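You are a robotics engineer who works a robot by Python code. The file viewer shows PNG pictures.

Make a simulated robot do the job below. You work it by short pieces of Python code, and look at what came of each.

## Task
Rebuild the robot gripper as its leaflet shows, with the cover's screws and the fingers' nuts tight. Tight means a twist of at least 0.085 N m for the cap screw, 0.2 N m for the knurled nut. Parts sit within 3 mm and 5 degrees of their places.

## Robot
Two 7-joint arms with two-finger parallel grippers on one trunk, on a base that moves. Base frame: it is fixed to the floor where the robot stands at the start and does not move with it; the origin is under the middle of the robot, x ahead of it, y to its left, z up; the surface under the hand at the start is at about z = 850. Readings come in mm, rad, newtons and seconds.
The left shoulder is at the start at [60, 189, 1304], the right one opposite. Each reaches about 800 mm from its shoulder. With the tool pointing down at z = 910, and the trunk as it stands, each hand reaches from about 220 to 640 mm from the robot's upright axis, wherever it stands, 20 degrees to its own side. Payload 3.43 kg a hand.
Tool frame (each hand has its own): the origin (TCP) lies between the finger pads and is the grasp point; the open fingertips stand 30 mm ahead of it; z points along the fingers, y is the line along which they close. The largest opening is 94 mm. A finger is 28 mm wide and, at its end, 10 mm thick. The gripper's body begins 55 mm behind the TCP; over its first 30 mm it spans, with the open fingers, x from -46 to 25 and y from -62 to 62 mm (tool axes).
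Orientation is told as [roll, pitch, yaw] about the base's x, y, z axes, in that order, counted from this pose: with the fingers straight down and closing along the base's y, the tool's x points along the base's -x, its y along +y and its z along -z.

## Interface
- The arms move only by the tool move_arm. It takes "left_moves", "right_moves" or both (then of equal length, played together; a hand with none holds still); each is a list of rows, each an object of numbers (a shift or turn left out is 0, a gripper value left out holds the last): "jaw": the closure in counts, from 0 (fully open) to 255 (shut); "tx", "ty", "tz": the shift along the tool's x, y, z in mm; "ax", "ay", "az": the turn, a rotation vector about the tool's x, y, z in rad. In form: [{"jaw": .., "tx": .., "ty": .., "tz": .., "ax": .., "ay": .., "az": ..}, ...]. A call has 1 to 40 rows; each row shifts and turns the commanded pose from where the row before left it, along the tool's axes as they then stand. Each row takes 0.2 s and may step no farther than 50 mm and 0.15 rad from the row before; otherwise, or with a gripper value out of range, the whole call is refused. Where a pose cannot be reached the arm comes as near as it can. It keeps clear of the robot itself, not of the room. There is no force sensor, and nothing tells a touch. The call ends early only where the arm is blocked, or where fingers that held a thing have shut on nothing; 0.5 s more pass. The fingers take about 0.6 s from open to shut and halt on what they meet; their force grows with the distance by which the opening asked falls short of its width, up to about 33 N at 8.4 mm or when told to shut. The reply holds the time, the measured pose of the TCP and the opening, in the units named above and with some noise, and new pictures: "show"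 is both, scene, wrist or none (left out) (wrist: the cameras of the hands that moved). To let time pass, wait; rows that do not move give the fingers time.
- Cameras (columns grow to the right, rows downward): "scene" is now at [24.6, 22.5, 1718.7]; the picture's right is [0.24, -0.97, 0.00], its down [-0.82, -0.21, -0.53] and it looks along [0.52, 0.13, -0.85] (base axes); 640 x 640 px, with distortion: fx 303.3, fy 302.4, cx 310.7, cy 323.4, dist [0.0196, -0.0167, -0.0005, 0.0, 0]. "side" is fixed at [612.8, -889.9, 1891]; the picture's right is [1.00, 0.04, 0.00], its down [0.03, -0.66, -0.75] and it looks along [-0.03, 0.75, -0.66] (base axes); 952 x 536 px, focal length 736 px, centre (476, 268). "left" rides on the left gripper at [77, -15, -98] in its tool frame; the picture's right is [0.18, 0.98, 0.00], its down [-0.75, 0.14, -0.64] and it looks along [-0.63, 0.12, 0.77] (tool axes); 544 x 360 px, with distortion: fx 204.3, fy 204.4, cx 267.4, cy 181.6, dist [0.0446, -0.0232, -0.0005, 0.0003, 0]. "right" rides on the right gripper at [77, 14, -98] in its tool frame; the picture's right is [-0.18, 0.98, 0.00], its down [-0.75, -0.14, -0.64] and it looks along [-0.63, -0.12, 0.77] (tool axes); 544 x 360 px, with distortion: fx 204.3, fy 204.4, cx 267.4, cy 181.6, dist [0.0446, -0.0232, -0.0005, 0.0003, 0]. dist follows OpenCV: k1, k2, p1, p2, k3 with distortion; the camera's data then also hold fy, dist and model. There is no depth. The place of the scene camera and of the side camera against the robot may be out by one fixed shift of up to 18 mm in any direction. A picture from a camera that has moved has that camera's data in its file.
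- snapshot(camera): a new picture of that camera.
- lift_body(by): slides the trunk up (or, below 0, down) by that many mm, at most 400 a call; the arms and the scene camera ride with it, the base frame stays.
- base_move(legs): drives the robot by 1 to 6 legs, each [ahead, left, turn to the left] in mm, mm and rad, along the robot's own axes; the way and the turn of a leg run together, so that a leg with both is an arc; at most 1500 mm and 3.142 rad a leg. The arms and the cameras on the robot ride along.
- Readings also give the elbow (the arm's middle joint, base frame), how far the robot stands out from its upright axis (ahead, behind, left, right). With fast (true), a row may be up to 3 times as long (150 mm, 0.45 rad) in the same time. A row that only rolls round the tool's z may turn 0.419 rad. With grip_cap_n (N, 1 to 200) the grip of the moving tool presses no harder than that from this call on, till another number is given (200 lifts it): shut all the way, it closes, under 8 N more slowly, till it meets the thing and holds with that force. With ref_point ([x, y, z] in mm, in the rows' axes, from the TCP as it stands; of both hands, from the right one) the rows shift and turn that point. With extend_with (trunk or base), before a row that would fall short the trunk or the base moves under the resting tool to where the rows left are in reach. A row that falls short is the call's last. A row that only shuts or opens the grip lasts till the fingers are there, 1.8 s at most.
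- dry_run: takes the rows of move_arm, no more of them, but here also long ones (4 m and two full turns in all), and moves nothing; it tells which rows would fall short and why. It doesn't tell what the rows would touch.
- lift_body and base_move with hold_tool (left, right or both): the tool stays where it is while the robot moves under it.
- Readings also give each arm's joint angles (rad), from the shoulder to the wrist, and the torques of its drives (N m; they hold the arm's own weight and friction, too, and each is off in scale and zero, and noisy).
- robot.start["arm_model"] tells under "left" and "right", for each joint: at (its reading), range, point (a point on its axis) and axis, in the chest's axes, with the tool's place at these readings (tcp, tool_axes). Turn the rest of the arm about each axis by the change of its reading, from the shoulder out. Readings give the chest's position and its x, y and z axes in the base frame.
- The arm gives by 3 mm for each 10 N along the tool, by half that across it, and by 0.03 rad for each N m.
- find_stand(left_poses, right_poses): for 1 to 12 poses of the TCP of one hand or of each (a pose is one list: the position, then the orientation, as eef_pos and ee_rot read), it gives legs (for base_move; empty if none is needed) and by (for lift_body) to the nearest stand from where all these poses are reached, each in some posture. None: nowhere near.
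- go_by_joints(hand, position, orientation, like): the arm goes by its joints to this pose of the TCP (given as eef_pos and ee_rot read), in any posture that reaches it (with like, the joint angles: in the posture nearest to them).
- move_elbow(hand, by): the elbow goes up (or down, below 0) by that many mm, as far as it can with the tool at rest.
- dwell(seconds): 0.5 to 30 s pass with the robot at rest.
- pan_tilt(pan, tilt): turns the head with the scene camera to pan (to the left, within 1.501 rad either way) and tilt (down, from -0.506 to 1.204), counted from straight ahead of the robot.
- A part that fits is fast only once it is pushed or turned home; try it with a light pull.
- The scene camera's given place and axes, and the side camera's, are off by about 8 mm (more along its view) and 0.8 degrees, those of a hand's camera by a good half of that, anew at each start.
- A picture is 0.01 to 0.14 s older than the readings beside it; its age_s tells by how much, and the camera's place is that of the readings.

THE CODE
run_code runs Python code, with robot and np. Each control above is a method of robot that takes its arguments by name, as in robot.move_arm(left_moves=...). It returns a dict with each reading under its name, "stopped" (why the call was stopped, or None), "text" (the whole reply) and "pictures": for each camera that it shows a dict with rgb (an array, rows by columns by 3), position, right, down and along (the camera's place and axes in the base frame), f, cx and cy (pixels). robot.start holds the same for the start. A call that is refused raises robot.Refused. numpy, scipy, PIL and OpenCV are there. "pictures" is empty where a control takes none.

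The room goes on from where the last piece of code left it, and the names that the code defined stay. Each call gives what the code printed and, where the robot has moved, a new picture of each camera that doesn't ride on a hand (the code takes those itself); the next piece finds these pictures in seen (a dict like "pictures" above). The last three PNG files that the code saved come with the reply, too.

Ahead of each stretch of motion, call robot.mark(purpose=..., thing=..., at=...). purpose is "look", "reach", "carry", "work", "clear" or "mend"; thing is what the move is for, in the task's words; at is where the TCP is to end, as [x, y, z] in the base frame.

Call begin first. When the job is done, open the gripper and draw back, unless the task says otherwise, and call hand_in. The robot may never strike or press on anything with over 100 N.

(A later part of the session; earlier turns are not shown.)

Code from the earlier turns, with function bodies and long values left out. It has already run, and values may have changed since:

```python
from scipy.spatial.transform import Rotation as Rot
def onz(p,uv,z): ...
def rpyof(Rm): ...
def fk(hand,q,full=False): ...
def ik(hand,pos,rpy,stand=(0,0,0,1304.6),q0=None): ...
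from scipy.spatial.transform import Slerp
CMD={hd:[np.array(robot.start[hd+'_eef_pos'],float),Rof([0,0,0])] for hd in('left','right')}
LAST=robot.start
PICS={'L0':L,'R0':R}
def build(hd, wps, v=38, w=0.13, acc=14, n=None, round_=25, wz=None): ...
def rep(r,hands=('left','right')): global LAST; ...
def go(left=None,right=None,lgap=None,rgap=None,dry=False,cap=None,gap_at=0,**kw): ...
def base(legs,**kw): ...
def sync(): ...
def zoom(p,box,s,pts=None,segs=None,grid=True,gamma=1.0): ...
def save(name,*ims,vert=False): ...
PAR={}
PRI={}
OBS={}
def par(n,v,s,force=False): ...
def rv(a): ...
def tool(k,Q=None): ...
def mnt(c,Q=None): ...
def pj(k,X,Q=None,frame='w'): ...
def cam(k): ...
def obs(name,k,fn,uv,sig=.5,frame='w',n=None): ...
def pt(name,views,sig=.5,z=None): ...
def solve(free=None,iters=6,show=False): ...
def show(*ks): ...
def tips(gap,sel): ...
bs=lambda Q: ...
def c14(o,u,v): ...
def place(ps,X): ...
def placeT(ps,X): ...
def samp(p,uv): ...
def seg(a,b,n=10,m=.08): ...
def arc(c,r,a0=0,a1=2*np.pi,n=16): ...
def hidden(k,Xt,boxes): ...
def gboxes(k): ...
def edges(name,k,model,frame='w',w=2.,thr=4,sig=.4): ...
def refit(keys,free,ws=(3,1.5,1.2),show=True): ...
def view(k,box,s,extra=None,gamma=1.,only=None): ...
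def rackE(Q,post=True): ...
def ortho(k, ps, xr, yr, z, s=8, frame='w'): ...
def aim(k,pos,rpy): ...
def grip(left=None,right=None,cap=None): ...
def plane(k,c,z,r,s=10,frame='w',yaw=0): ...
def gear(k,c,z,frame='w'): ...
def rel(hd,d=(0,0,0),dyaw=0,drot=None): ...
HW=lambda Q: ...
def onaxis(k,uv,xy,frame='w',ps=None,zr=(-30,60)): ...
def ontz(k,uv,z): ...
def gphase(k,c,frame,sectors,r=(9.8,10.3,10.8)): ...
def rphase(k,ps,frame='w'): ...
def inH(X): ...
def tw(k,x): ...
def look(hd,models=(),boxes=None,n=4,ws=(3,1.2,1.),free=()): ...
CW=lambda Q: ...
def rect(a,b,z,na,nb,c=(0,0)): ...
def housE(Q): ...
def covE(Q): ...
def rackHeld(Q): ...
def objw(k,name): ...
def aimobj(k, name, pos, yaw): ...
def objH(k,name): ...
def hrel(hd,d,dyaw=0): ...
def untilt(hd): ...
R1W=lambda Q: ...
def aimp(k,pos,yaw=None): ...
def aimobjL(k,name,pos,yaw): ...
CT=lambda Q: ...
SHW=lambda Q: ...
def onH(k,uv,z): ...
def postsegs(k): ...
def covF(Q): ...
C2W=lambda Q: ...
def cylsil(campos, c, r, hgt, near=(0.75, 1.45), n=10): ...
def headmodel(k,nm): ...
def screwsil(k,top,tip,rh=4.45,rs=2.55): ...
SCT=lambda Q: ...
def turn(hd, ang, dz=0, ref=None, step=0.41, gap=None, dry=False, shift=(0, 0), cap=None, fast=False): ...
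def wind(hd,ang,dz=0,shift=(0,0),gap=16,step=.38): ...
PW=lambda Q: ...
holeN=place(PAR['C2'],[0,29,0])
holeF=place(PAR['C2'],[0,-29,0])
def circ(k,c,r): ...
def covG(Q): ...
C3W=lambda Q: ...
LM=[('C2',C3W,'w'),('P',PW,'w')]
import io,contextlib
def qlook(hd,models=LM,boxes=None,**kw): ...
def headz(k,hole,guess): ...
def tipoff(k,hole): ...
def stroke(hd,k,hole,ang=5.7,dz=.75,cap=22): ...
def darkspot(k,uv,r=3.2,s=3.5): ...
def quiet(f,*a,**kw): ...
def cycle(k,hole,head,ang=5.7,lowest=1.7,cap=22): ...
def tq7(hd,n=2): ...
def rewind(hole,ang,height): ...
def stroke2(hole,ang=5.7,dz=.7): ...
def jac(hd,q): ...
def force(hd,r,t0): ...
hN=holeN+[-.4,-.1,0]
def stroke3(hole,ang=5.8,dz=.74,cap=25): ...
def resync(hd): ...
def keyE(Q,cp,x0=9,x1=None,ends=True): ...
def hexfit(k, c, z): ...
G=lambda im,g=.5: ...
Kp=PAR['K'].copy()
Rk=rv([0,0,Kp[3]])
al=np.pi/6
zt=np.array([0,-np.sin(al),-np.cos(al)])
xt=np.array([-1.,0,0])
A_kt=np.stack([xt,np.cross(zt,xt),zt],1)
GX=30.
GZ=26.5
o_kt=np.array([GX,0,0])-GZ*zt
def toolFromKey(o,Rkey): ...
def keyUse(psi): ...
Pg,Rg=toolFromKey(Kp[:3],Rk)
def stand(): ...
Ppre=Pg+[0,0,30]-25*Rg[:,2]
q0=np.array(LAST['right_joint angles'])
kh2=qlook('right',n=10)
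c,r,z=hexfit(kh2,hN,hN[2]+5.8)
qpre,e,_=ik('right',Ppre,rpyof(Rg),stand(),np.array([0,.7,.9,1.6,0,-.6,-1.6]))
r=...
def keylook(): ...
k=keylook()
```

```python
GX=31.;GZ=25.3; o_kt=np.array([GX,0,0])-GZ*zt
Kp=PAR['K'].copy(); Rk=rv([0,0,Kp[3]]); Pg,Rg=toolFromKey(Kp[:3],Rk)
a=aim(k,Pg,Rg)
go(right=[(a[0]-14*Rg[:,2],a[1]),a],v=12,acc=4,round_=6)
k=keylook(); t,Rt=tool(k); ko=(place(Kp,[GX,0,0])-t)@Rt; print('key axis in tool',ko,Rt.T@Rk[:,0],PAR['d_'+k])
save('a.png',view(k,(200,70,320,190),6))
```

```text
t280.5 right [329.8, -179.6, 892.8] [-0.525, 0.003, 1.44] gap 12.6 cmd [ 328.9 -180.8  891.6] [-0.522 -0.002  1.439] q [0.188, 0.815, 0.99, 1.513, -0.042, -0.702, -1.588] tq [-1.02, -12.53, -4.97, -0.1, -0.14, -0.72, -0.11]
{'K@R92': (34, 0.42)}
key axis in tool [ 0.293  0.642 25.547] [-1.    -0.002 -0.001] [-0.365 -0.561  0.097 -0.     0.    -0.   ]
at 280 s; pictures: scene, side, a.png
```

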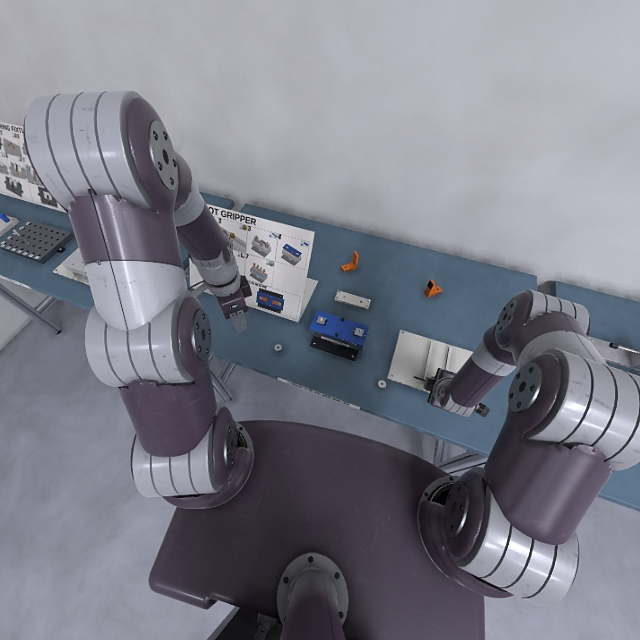

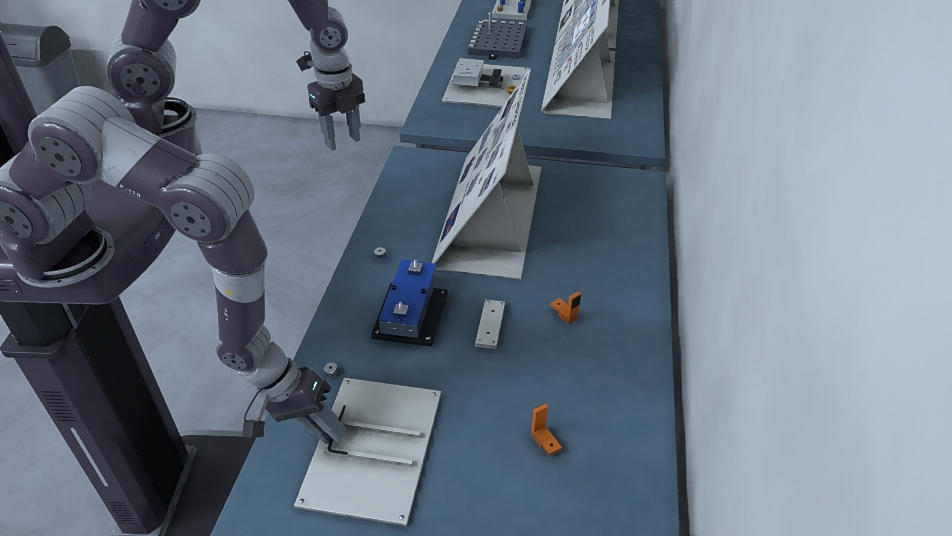

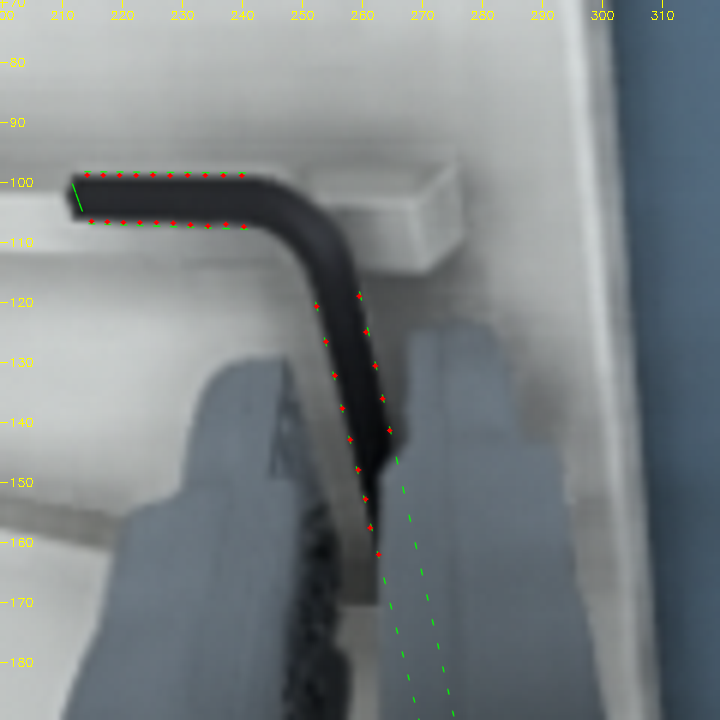

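```python
KEYPICK=[CMD['right'][0].copy(),CMD['right'][1].copy(),tool(k)]
grip(right=0,cap=200)
kg=qlook('right',[],n=8)
par('kT',np.zeros(6),[1.5,1.5,1.5,.1,.01,.01],force=True)
def keyT(Q,X):
    d=Q['kT']; X=(np.array(X,float)-[GX,0,0])@rv(d[3:]).T+[GX,0,0]
    return (X-o_kt)@A_kt+d[:3]
cpK=o_kt+A_kt@mnt('right')[0]
def keyTE(Q):
    E=keyE(Q,cpK,x0=9,x1=17,ends=False); Ls=Q['kd'][1]
    return keyT(Q,np.concatenate([E[:40:4],E[40:]]))
def keysegs(k):
    Ls=PAR['kd'][1]; t=np.arange(7)*np.pi/3
    return [pj(k,keyT(PAR,np.c_[2.75*np.cos(t),0*t-Ls,2.75*np.sin(t)]),frame='t')]
edges('kT',kg,keyTE,frame='t',sig=.4,thr=12); refit(['kT@'+kg],['kT'],ws=(3,1.5,1)); show('kT')
SF=holeF+[-.25,-.4,0]; SN=holeN+[.1,-.5,0]
Pu,Ru=toolFromKey(SF+[0,0,6+33.8+14],keyUse(np.radians(57)))
sl=Slerp([0,1],Rot.from_matrix([CMD['right'][1],Ru])); print((sl(0).inv()*sl(1)).magnitude())
p0=CMD['right'][0]
wps=[(p0+[0,0,30],CMD['right'][1]),(np.array([345,-140,990.]),sl(.3).as_matrix()),(np.array([430,20,1025.]),sl(.85).as_matrix()),(Pu+[0,0,25],Ru),(Pu,Ru)]
q=np.array(LAST['right_joint angles'])
for i,(pp,RR) in enumerate(build('right',wps,w=.14,acc=10)):
    q,e,pts=ik('right',pp,rpyof(RR),stand(),q)
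    if i%3==0: print(i,q.round(2),round(e,1),'tip',(pp+RR@keyT(PAR,[0,-34,0])).round(),'end',(pp+RR@keyT(PAR,[93,0,0])).round(),'wrist',pts[5].round(),'cam',(pp+RR@[100,15,-90]).round())
go(right=wps,w=.14,acc=10,dry=True)
save('a.png',view(kg,(200,85,290,160),7,extra=keysegs(kg)))
```

```text
t281.2 right [329.8, -179.9, 893.0] [-0.52, -0.003, 1.441] gap 4.3 cmd [ 328.9 -180.8  891.6] [-0.522 -0.002  1.439] q [0.194, 0.813, 0.988, 1.515, -0.051, -0.696, -1.581] tq [-1.11, -12.21, -4.94, -0.52, -0.08, -0.71, -0.12]
{'kT@R93': (28, 0.2)}
kT [-0.57   -0.1043  1.2475  0.0479 -0.0018  0.0033] sd [0.447 0.283 1.297 0.03  0.01  0.009]
2.3649991585165298
0 [ 0.19  0.79  0.99  1.54 -0.04 -0.69 -1.58] 0.0 tip [ 372. -217.  876.] end [ 350. -120.  879.] wrist [ 227. -168. 1079.] cam [ 258. -272.  971.]
3 [ 0.18  0.64  0.9   1.67 -0.17 -0.51 -1.25] 0.0 tip [ 369. -205.  911.] end [ 363. -108.  930.] wrist [ 247. -170. 1130.] cam [ 255. -258. 1005.]
6 [ 0.2   0.68  0.58  1.87 -0.69 -0.37 -0.43] 0.0 tip [ 364. -177.  936.] end [386. -91. 979.] wrist [ 276. -179. 1173.] cam [ 248. -227. 1031.]
9 [ 0.15  0.86  0.24  1.97 -1.18 -0.43  0.44] 0.0 tip [ 373. -122.  942.] end [ 421.  -59. 1002.] wrist [ 310. -171. 1182.] cam [ 257. -168. 1039.]
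12 [ 0.1   0.96  0.12  1.93 -1.34 -0.59  1.01] 0.0 tip [388. -56. 949.] end [ 456.  -27. 1014.] wrist [ 335. -156. 1176.] cam [ 273.  -99. 1048.]
15 [ 0.03  1.03  0.09  1.87 -1.26 -0.76  1.36] 0.0 tip [407.  13. 962.] end [ 487.    5. 1020.] wrist [ 350. -133. 1161.] cam [ 294.  -29. 1064.]
18 [-0.08  1.18  0.06  1.72 -1.05 -0.89  1.68] 0.0 tip [449.  92. 964.] end [ 529.   49. 1006.] wrist [ 373.  -87. 1126.] cam [ 338.   50. 1069.]
21 [-0.13  1.31  0.05  1.58 -0.97 -0.92  1.76] 0.0 tip [467. 117. 938.] end [544.  65. 972.] wrist [ 382.  -69. 1088.] cam [ 356.   76. 1043.]
22 every row is in reach
at 281 s; pictures: scene, side, a.png
```

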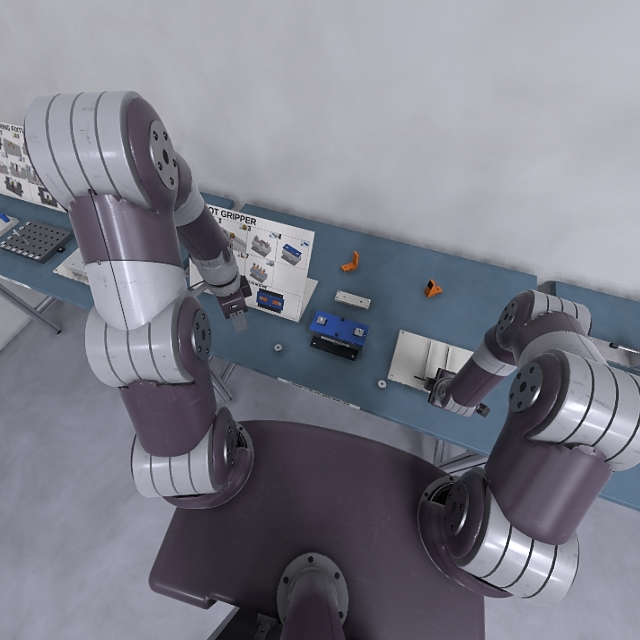

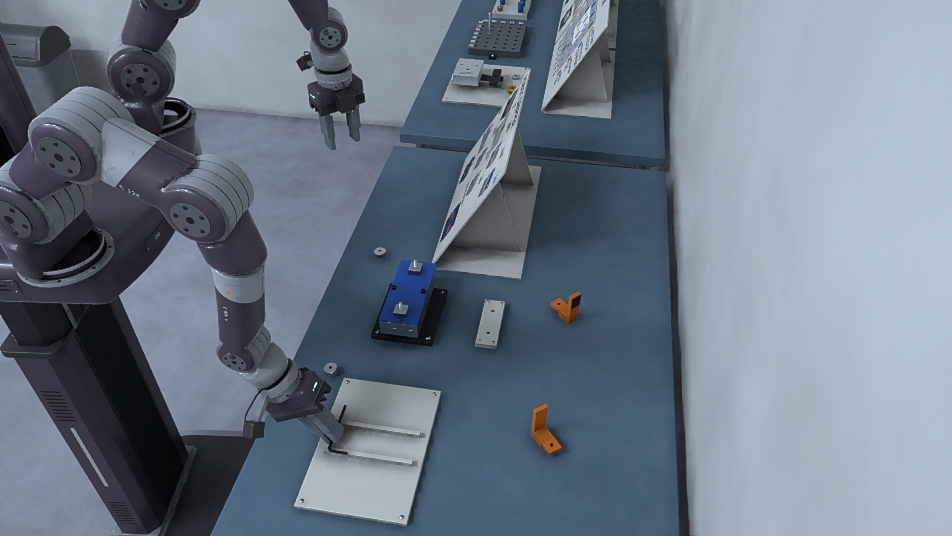

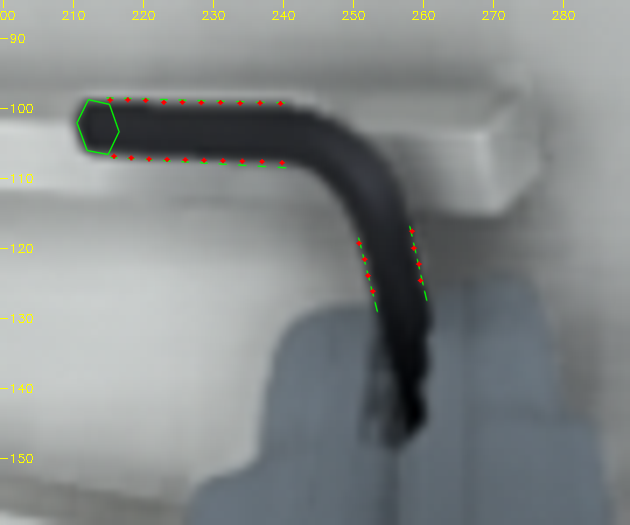

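```python
robot.mark(purpose='carry',thing='hex key',at=list(Pu-[0,0,17]))
go(right=wps,w=.14,acc=10)
KB=[([-65,-4,20],[36,4,30]),([26,-32,20],[36,2,47])]
k=look('right',LM,KB,n=8,ws=(4,2,1))
par('kT',[.2,-.2,.25,0,0,0],[.6,.3,.4,.015,.005,.005],force=True); par('kr',[2.75],.2)
def keyTE(Q):
    E=keyE(Q,cpK,x0=9,x1=17,ends=False); Ls=Q['kd'][1]; r=Q['kr'][0]; H_=[[r*np.cos(t),-Ls,r*np.sin(t)] for t in np.arange(7)*np.pi/3]
    return keyT(Q,np.concatenate([E[:40:4],E[40:]]+[seg(H_[i],H_[i+1],3,.25) for i in HEXV]))
uv=keysegs(k)[0]; HEXV=list(np.argsort((uv[:-1,0]+uv[1:,0]))[:2]); print(HEXV)
OBS.pop('kT@'+kg); edges('kT',k,keyTE,frame='t',sig=.4,thr=8); refit(['kT@'+k],['kT'],ws=(3,1.5,1)); show('kT')
def keytip(k,S):
    t=tw(k,keyT(PAR,[0,-PAR['kd'][1],0])); c=tw(k,keyT(PAR,[0,0,0])); x=tw(k,keyT(PAR,[50,0,0]))-c
    print(k,'tip - screw',t-S,'lean',(c-t)[:2]/33.8,'long arm az',round(np.degrees(np.arctan2(x[1],x[0])),1)); return t-S
keytip(k,SF)
save('a.png',view(k,(60,0,340,180),5,extra=keysegs(k)+[circ(k,S+[0,0,6],r) for S in(SF,SN) for r in(2.8,4.7)],gamma=.7))
```

```text
t286.1 right [477.0, 82.0, 986.5] [1.043, 0.006, -0.578] gap 4.5 cmd [478.6  80.2 985.1] [ 1.047  0.    -0.576] q [-0.133, 1.286, 0.065, 1.595, -0.962, -0.925, 1.761] tq [-1.61, -16.81, -8.04, -1.94, 0.14, -1.16, -0.11]
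{'C2@R94': (78, 0.22), 'P@R94': (44, 0.2)}
R94 tool [477.943  81.818 986.407] [ 1.044  0.005 -0.579] tool-cmd [-0.662  1.614  1.329] d [ 0.001 -0.174 -0.313]
[np.int64(1), np.int64(2)]
{'kT@R94': (32, 0.2)}
kT [-0.6443  0.0673  0.3925  0.0178 -0.002  -0.    ] sd [0.147 0.134 0.379 0.007 0.005 0.004]
R94 tip - screw [ 0.243  2.164 21.221] lean [-0.003 -0.015] long arm az -33.3
at 286 s; pictures: scene, side, a.png
```

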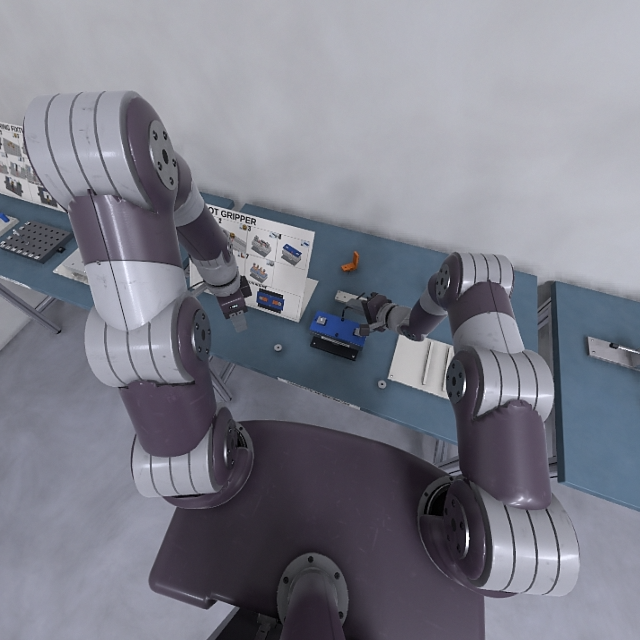

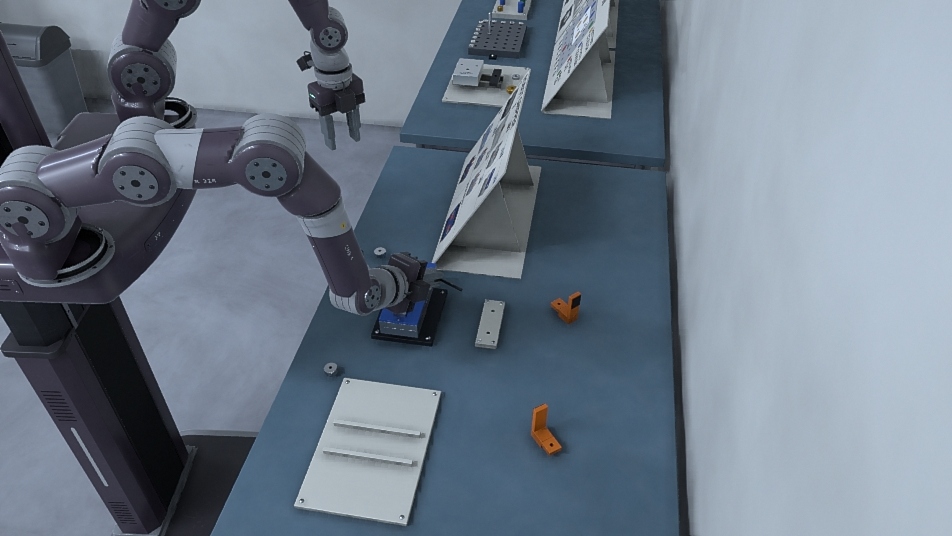

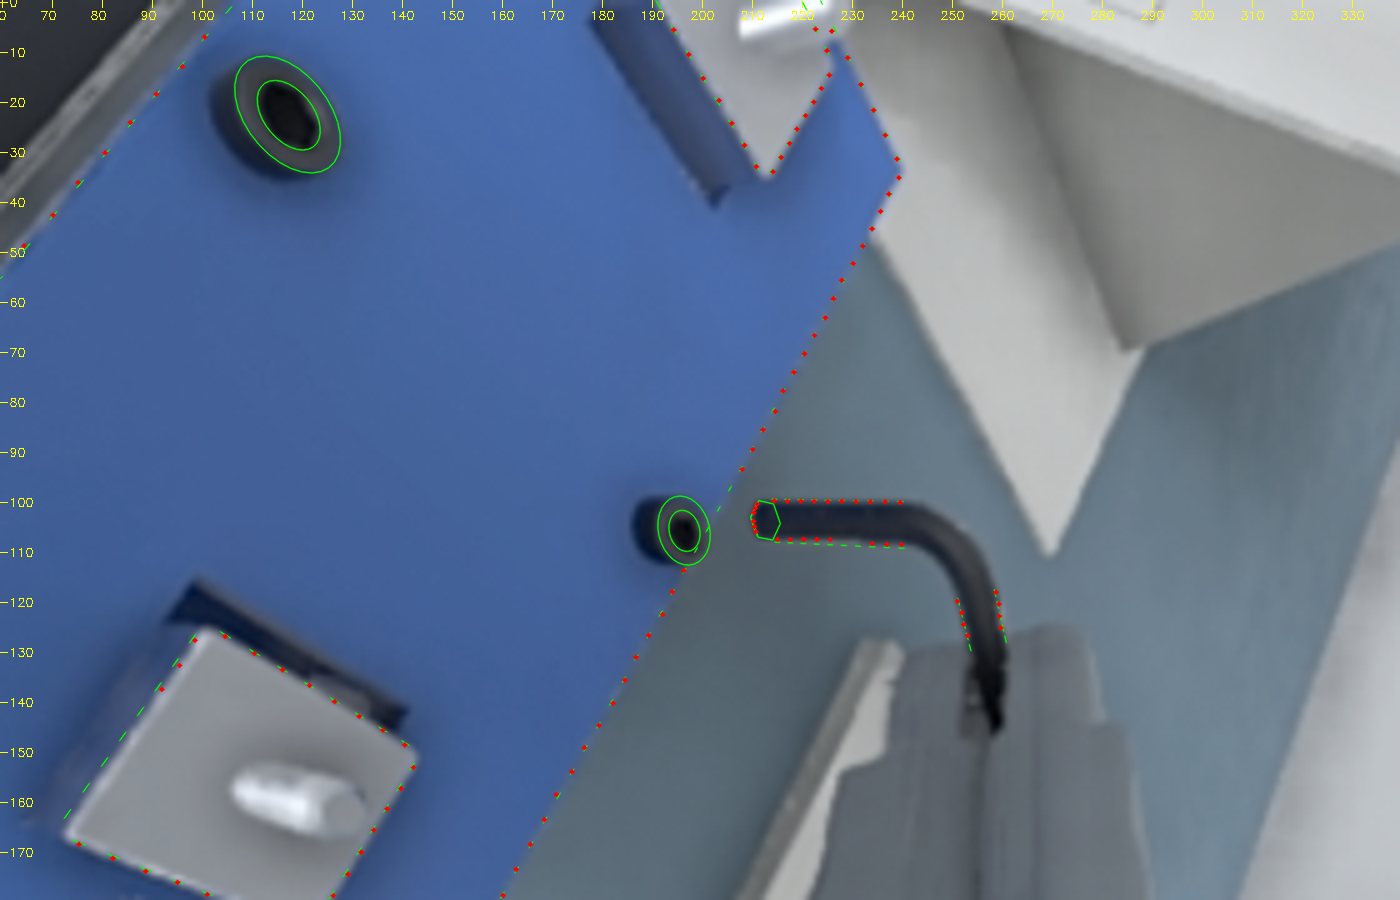

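```python
par('sF',SF+[0,0,6],[.6,.6,.6]); par('sN',SN+[0,0,6],[.6,.6,.6]); par('sr',[2.8],.2)
SKF=lambda Q:arc(Q['sF'],Q['sr'][0],n=18); SKN=lambda Q:arc(Q['sN'],Q['sr'][0],n=18)
kF=['R66','R67','R68','R70','R73','R94']; kN=['R89','R90','R94']
for kk in kF: edges('sF',kk,SKF,sig=.5,thr=3,w=1.2)
for kk in kN: edges('sN',kk,SKN,sig=.5,thr=3,w=1.2)
refit(['sF@'+x for x in kF]+['sN@'+x for x in kN],['sF','sN','sr','d_R94'],ws=(1.2,1.),show=False); show('sF','sN','sr'); print(PAR['sF']-holeF,PAR['sN']-holeN)
LK=LM+[('sF',SKF,'w'),('sN',SKN,'w')]
def klook(S,n=6):
    k=qlook('right',LM,KB,n=n,ws=(3,1.5,1))
    for nm,m,_ in LK[2:]: edges(nm,k,m,sig=.5,thr=3,w=1.)
    refit(['sF@'+k,'sN@'+k],['d_'+k],ws=(1.,),show=False)
    for key in [x for x in OBS if x.startswith('kT@')]: OBS.pop(key)
    edges('kT',k,keyTE,frame='t',sig=.4,thr=6); refit(['kT@'+k],['kT'],ws=(2,1),show=False); print('kT',PAR['kT'])
    return k,keytip(k,S)
PRI['kT']=(PAR['kT'].copy(),np.array([.3,.15,.15,.02,.01,.003]))
e=keytip(k,PAR['sF'])
go(right=[rel('right',[-e[0],-e[1],2.2-e[2]])],v=4,acc=2)
k,e=klook(PAR['sF'])
def kview(k,S,name='a.png'):
    u,v=pj(k,S)[0].astype(int); b=(u-16,v-13,u+34,v+13)
    save(name,zoom(PICS[k],b,12,gamma=.55),zoom(PICS[k],b,12,gamma=.55,segs=keysegs(k)+[circ(k,S,2.8),circ(k,S,4.7)]))
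kview(k,PAR['sF'])
```

```text
sF [464.631 115.539 924.319] sd [0.047 0.067 0.182]
sN [407.415 122.89  924.322] sd [0.076 0.088 0.249]
sr [2.767] sd [0.029]
[-0.159 -0.324  5.691] [ 0.154 -0.349  5.694]
R94 tip - screw [ 0.132  2.091 15.548] lean [-0.003 -0.015] long arm az -33.3
t287.4 right [478.6, 79.3, 971.3] [1.043, 0.004, -0.578] gap 4.5 cmd [478.5  78.1 971.7] [ 1.047  0.    -0.576] q [-0.122, 1.335, 0.066, 1.55, -0.97, -0.929, 1.756] tq [-1.23, -16.92, -7.74, -2.25, 0.14, -1.27, -0.15]
kT [-0.669  0.046  0.397  0.023 -0.002  0.   ]
R95 tip - screw [ 1.553 -1.429 -0.273] lean [-0.007 -0.017] long arm az -33.2
at 287 s; pictures: scene, side, a.png
```

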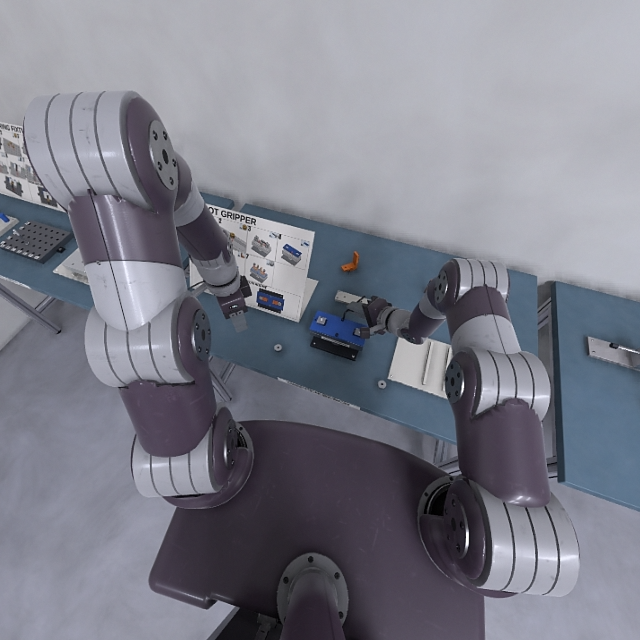

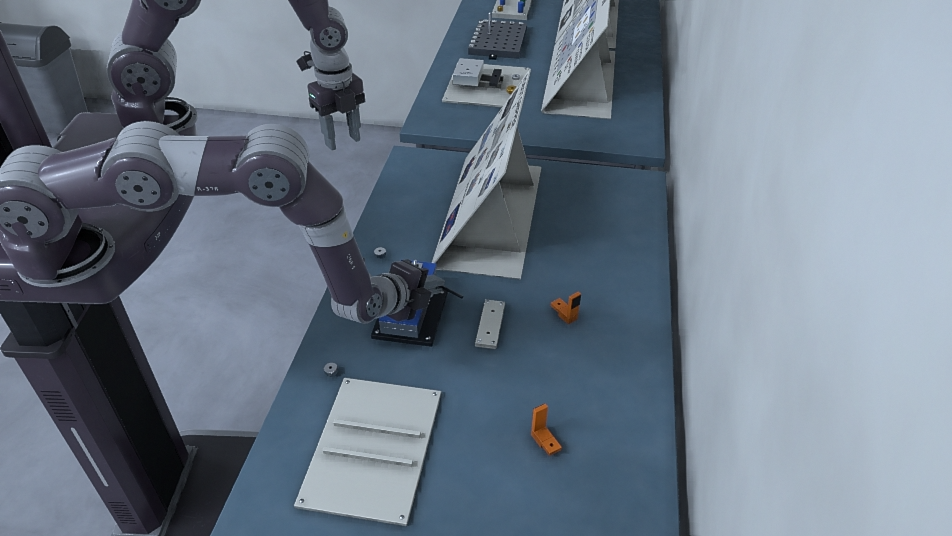

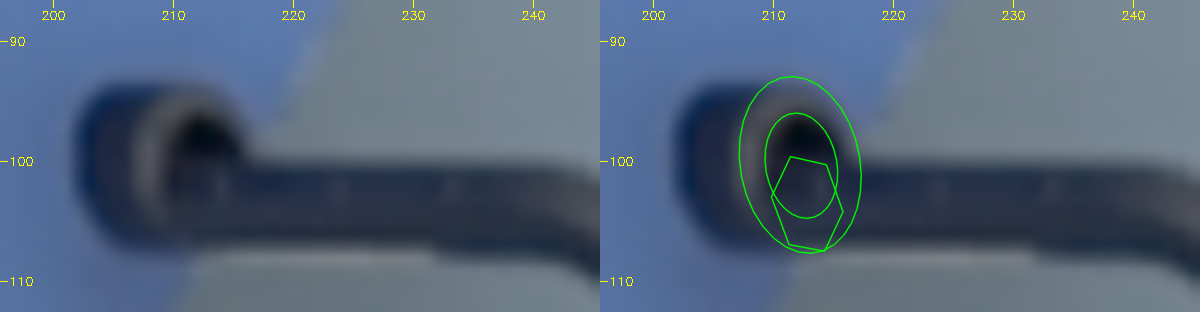

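```python
robot.mark(purpose='work',thing='cap screw with the hex key',at=list(Pu-[0,0,17]))
TK=np.array(LAST['right_joint torques'])
go(right=[rel('right',[-.3,.3,.7]),rel('right',[-1.4,1.3,.7])],v=.7,acc=1,round_=.2)
k,e=klook(PAR['sF']); kview(k,PAR['sF'])
```

```text
t288.6 right [478.0, 79.5, 972.2] [1.043, 0.006, -0.578] gap 4.5 cmd [477.1  79.4 972.4] [ 1.047  0.    -0.576] q [-0.124, 1.328, 0.068, 1.557, -0.969, -0.93, 1.756] tq [-1.81, -15.88, -7.78, -2.62, 0.18, -1.25, -0.12]
kT [-0.637  0.052  0.392  0.011 -0.001 -0.   ]
R96 tip - screw [ 0.331 -1.383  1.62 ] lean [-0.    -0.009] long arm az -33.2
at 289 s; pictures: scene, side, a.png
```

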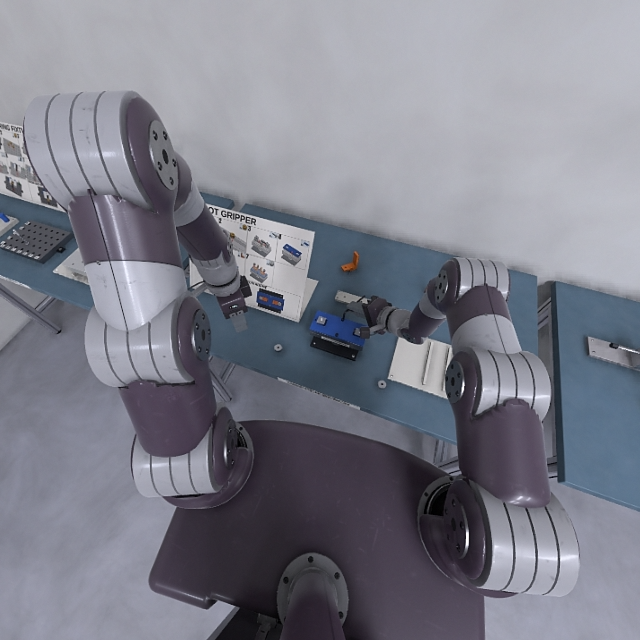

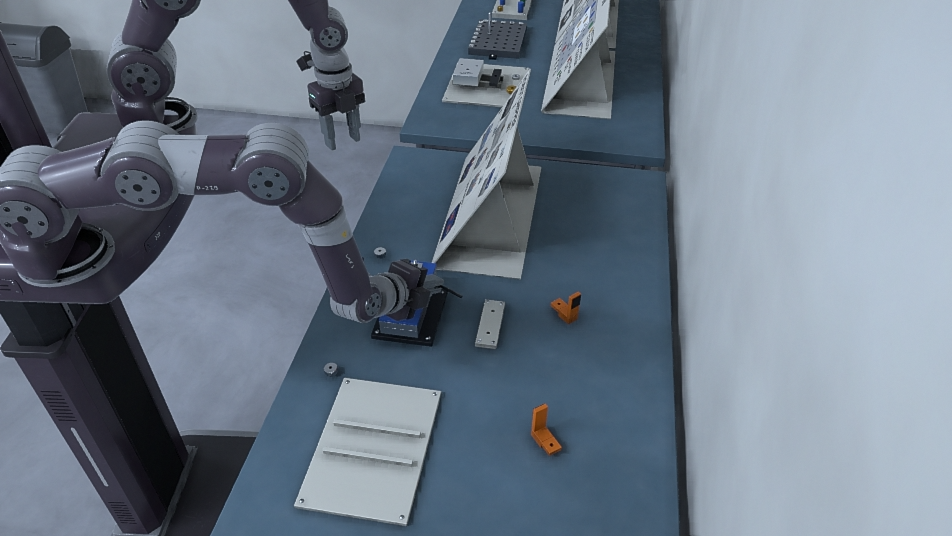

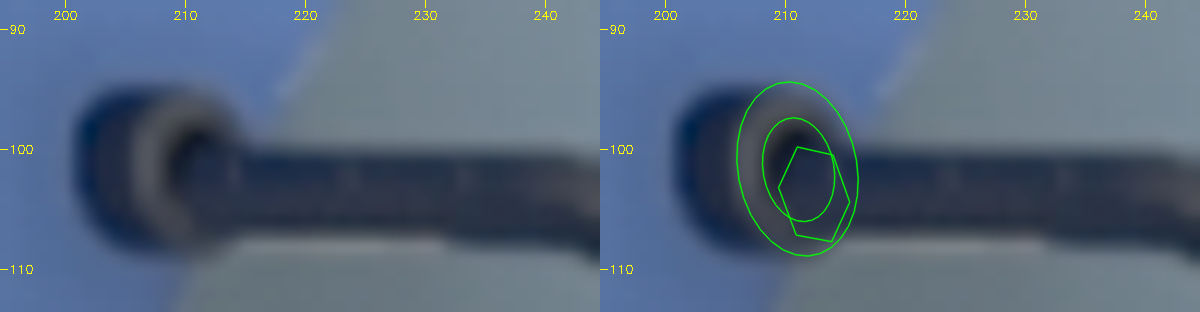

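```python
PRI['kT']=(PRI['kT'][0],np.array([.3,.1,.1,.004,.01,.003]))
go(right=[rel('right',[-.3,1.2,-.7])],v=.6,acc=1)
k,e=klook(PAR['sF']); kview(k,PAR['sF'])
```

```text
t289.5 right [478.0, 82.3, 969.8] [1.043, 0.006, -0.578] gap 4.5 cmd [476.8  80.6 971.7] [ 1.047  0.    -0.576] q [-0.131, 1.333, 0.07, 1.552, -0.96, -0.93, 1.751] tq [-1.33, -16.58, -7.86, -2.06, 0.1, -1.3, -0.16]
kT [-0.661  0.061  0.385  0.016  0.003  0.001]
R97 tip - screw [ 0.261  1.009 -1.234] lean [-0.002 -0.013] long arm az -32.9
at 290 s; pictures: scene, side, a.png
```

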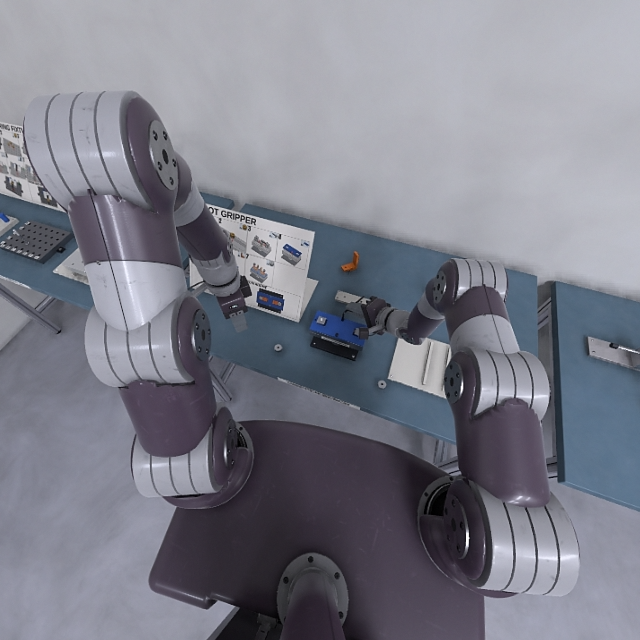

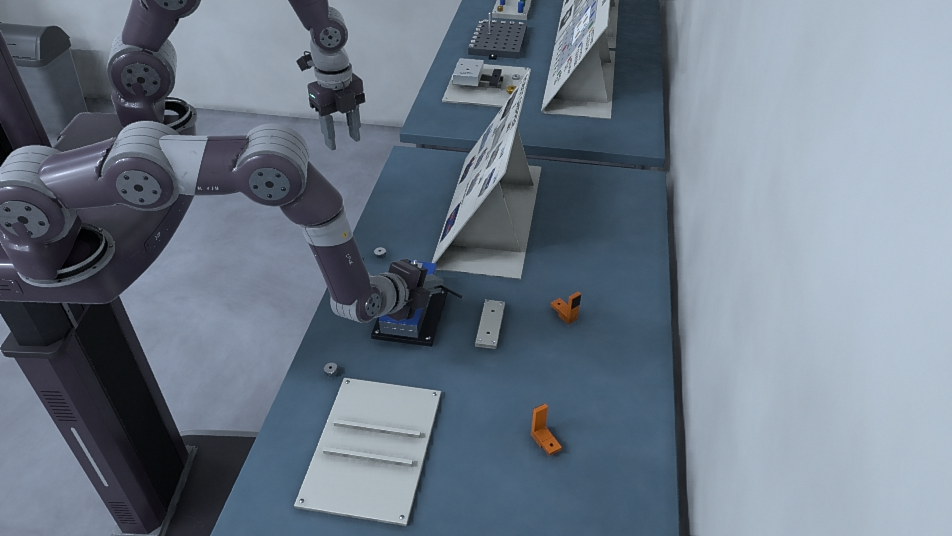

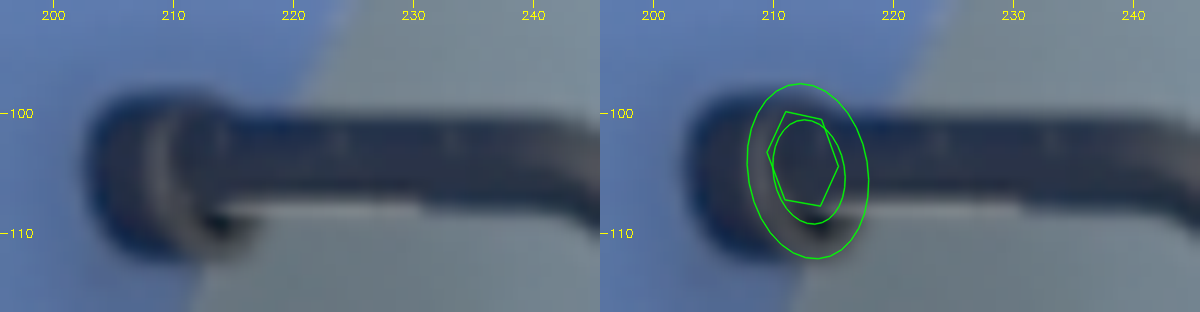

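```python
go(right=[rel('right',[0,-.3,-2.2])],v=.8,acc=1)
k,e=klook(PAR['sF']); kview(k,PAR['sF']); print(force('right',LAST,TK))
```

```text
t290.2 right [478.1, 82.3, 969.5] [1.046, 0.005, -0.578] gap 4.5 cmd [476.8  80.3 969.5] [ 1.047  0.    -0.576] q [-0.129, 1.337, 0.068, 1.548, -0.96, -0.932, 1.754] tq [-0.9, -15.12, -6.73, -1.77, -0.11, -0.81, -0.14]
kT [-0.676  0.077  0.388  0.016  0.     0.   ]
R98 tip - screw [ 0.452  1.269 -1.496] lean [-0.004 -0.015] long arm az -33.0
[ 0.43  -0.333 -3.446]
at 290 s; pictures: scene, side, a.png
```

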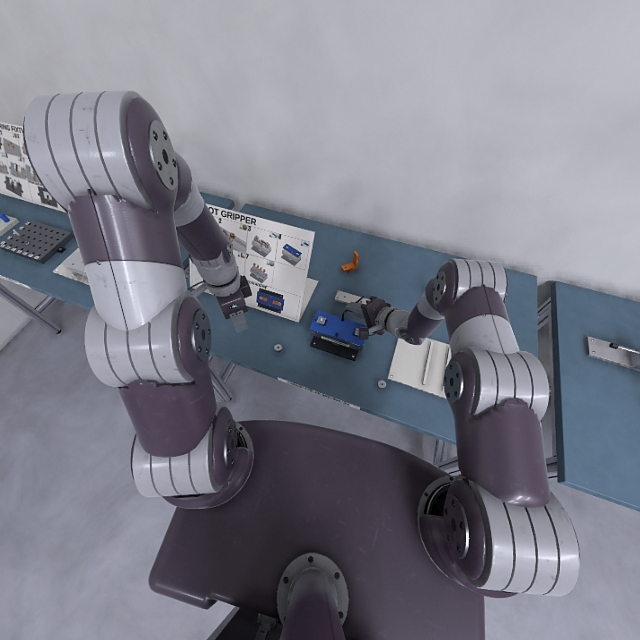

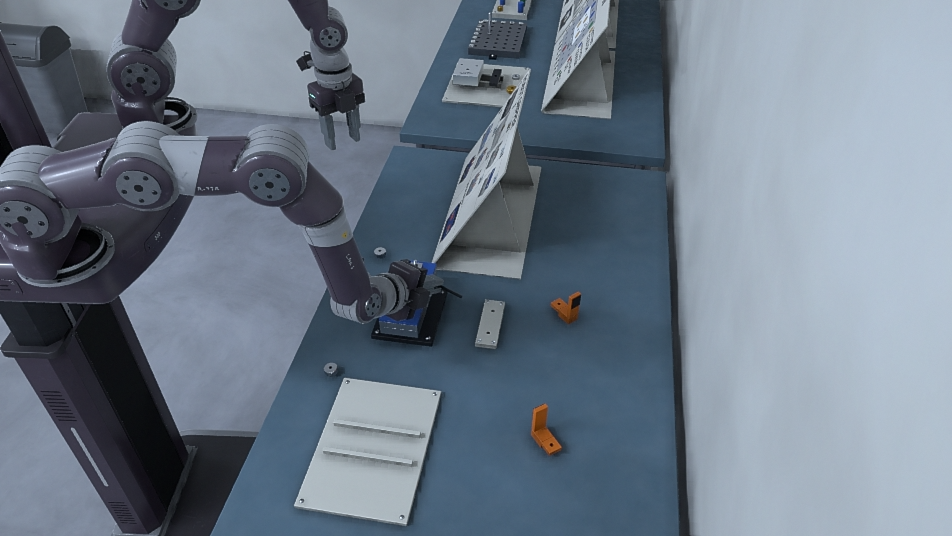

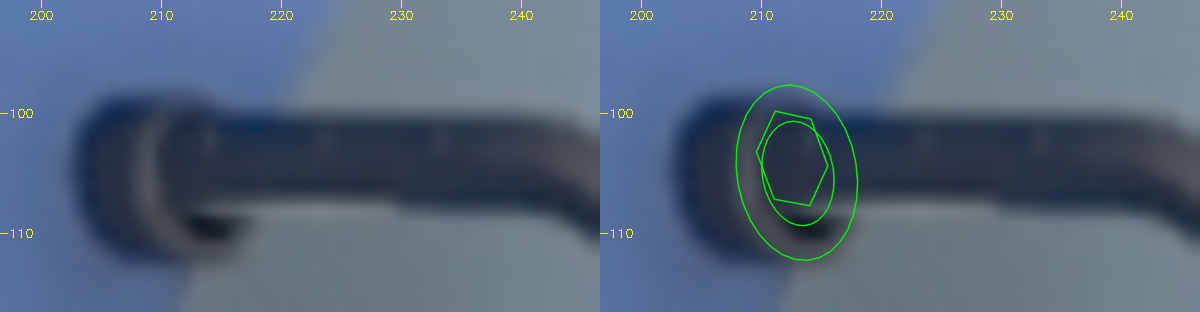

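```python
TIPUV=(212.7,103.9)
X=onz(cam(k),[TIPUV],PAR['sF'][2]); print(X-PAR['sF']); tipT=(X-tool(k)[0])@tool(k)[1]; print(tipT,keyT(PAR,[0,-PAR['kd'][1],0]))
def klook2(S):
    with contextlib.redirect_stdout(io.StringIO()): k,e=klook(S)
    e=tw(k,tipT)-S; print(k,'tip',e,'force',force('right',LAST,TK),'kT',PAR['kT']); return k,e
for kk in('R95','R96','R97'): print(kk,tw(kk,tipT)-PAR['sF'])
e=X-PAR['sF']
go(right=[rel('right',[-1.3*e[0],-1.3*e[1],.5])],v=.4,acc=1)
k,e=klook2(PAR['sF']); kview(k,PAR['sF'])
```

```text
[-0.589  0.442  0.   ]
[ 30.739 -28.324  41.246] [ 30.308 -28.985  43.085]
R95 [ 0.36  -2.516  1.24 ]
R96 [-0.592 -2.125  3.128]
R97 [-0.718  0.26   0.283]
t291.0 right [477.2, 81.5, 969.7] [1.047, 0.009, -0.58] gap 4.5 cmd [477.5  79.7 970. ] [ 1.047  0.    -0.576] q [-0.127, 1.34, 0.068, 1.545, -0.967, -0.934, 1.761] tq [-1.73, -14.97, -6.37, -1.59, -0.04, -0.42, -0.27]
R99 tip [-1.223  0.384  0.348] force [ 0.487  1.143 -4.361] kT [-0.686  0.073  0.385  0.016  0.002  0.001]
at 291 s; pictures: scene, side, a.png
```

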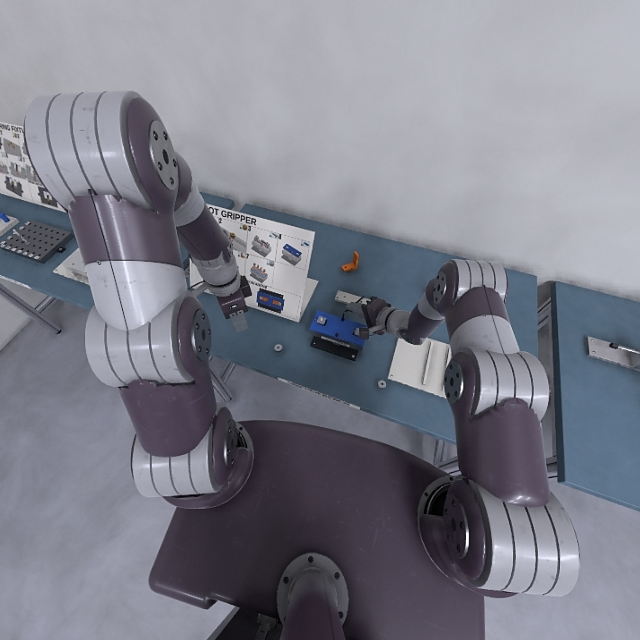

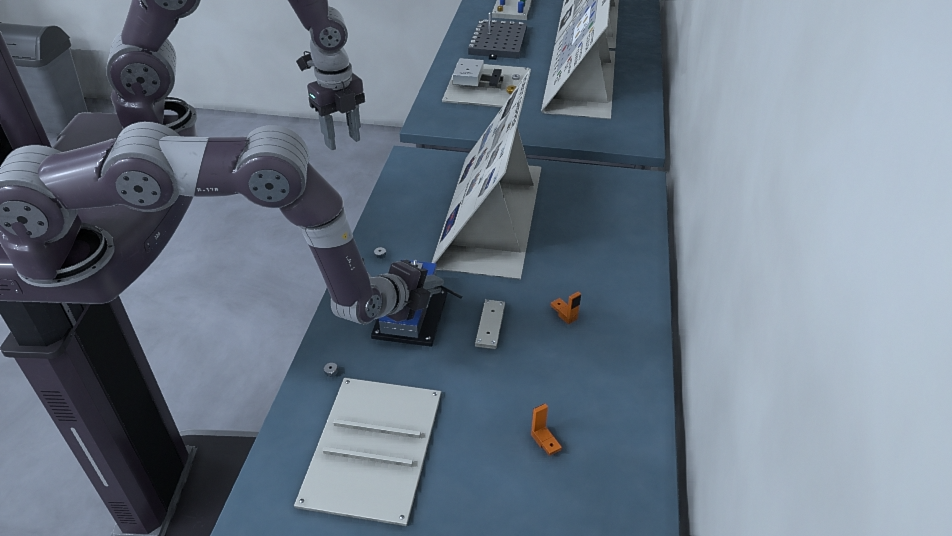

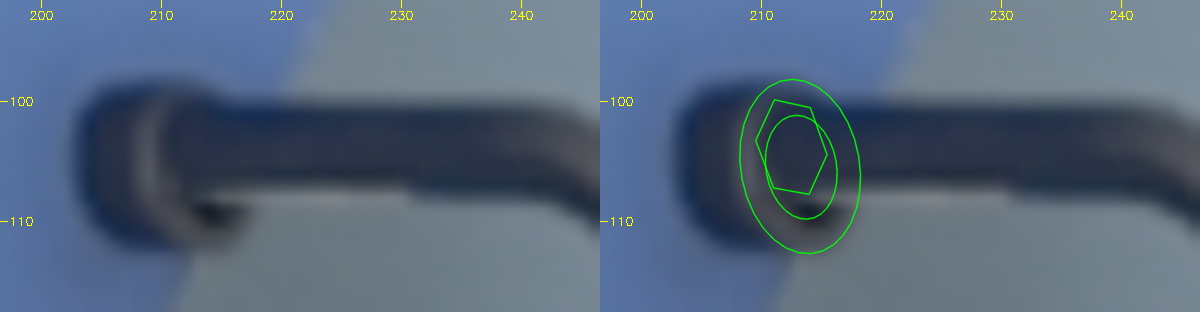

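```python
import inspect
print(CMD['right'], tipT)
k,e=klook2(PAR['sF']); kview(k,PAR['sF'])
```

```text
[array([477.54 ,  79.738, 970.029]), array([[-0.839,  0.272,  0.472],
       [ 0.545,  0.419,  0.726],
       [ 0.   ,  0.866, -0.5  ]])] [ 30.739 -28.324  41.246]
R100 tip [-1.194  0.372  0.346] force [ 0.487  1.143 -4.361] kT [-0.671  0.08   0.385  0.016  0.002  0.001]
at 291 s; pictures: a.png
```

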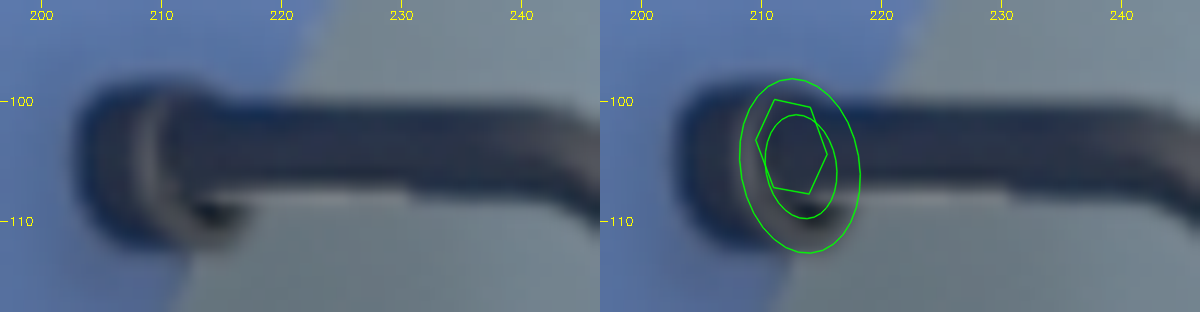

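```python
r=quiet(go,right=[rel('right',(0.35,-0.25,0.7))],n=2)
print(LAST['right_eef_pos'] if 'right_eef_pos' in LAST else list(LAST.keys()))
k,e=klook2(PAR['sF']); kview(k,PAR['sF'])
```

```text
[478.6, 81.1, 969.7]
R101 tip [ 0.539 -0.299 -0.357] force [-0.943 -0.167  0.514] kT [-0.381  0.059  0.395  0.016  0.002 -0.001]
at 292 s; pictures: scene, side, a.png
```

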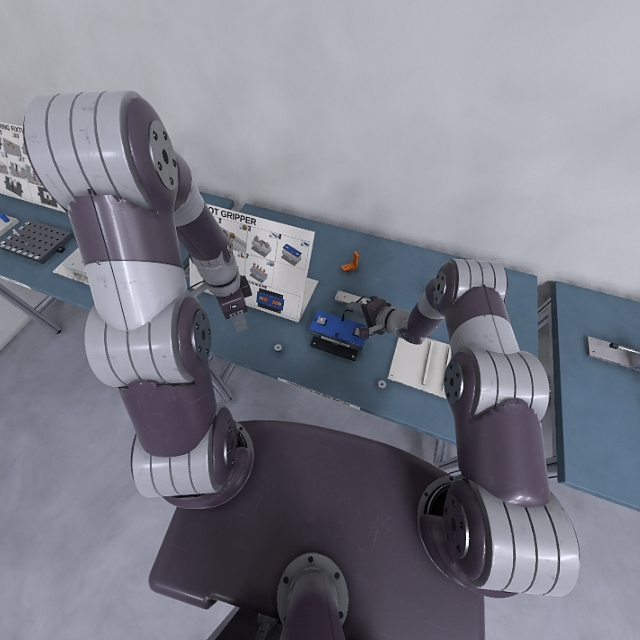

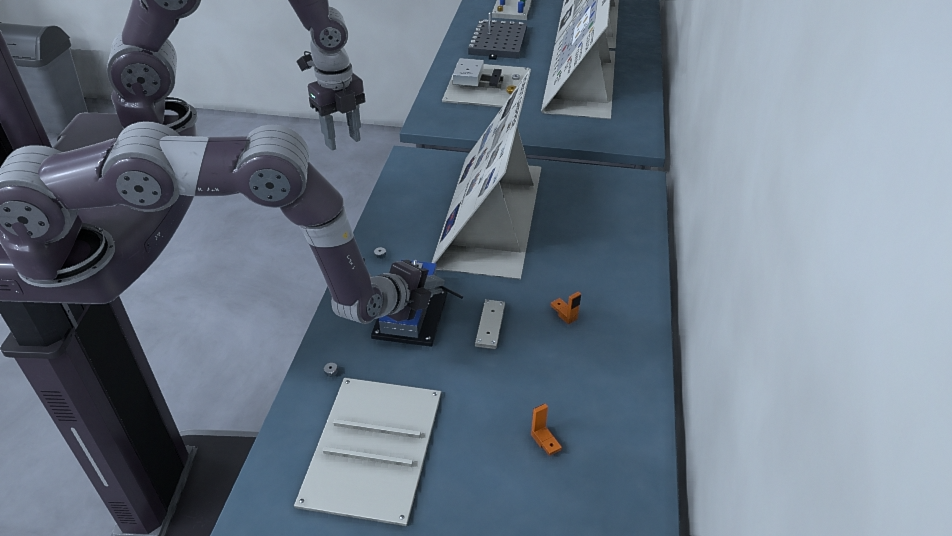

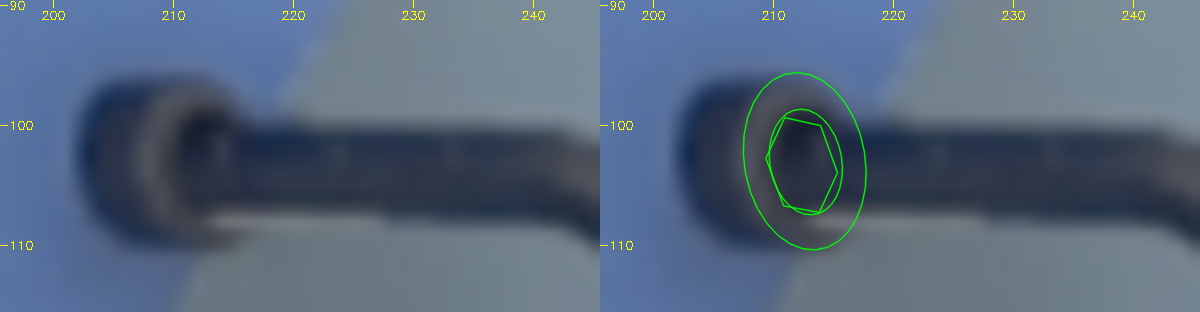

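```python
r=quiet(go,right=[rel('right',(-0.2,0.15,-2.0))],n=2)
print(LAST['right_eef_pos'],CMD['right'][0])
k,e=klook2(PAR['sF']); kview(k,PAR['sF'])
```

```text
[478.2, 80.8, 969.2] [477.69   79.638 968.729]
R102 tip [ 0.235 -0.344 -0.487] force [ 0.083 -1.787 -5.691] kT [-0.473  0.062  0.398  0.017 -0.002 -0.   ]
at 292 s; pictures: scene, side, a.png
```

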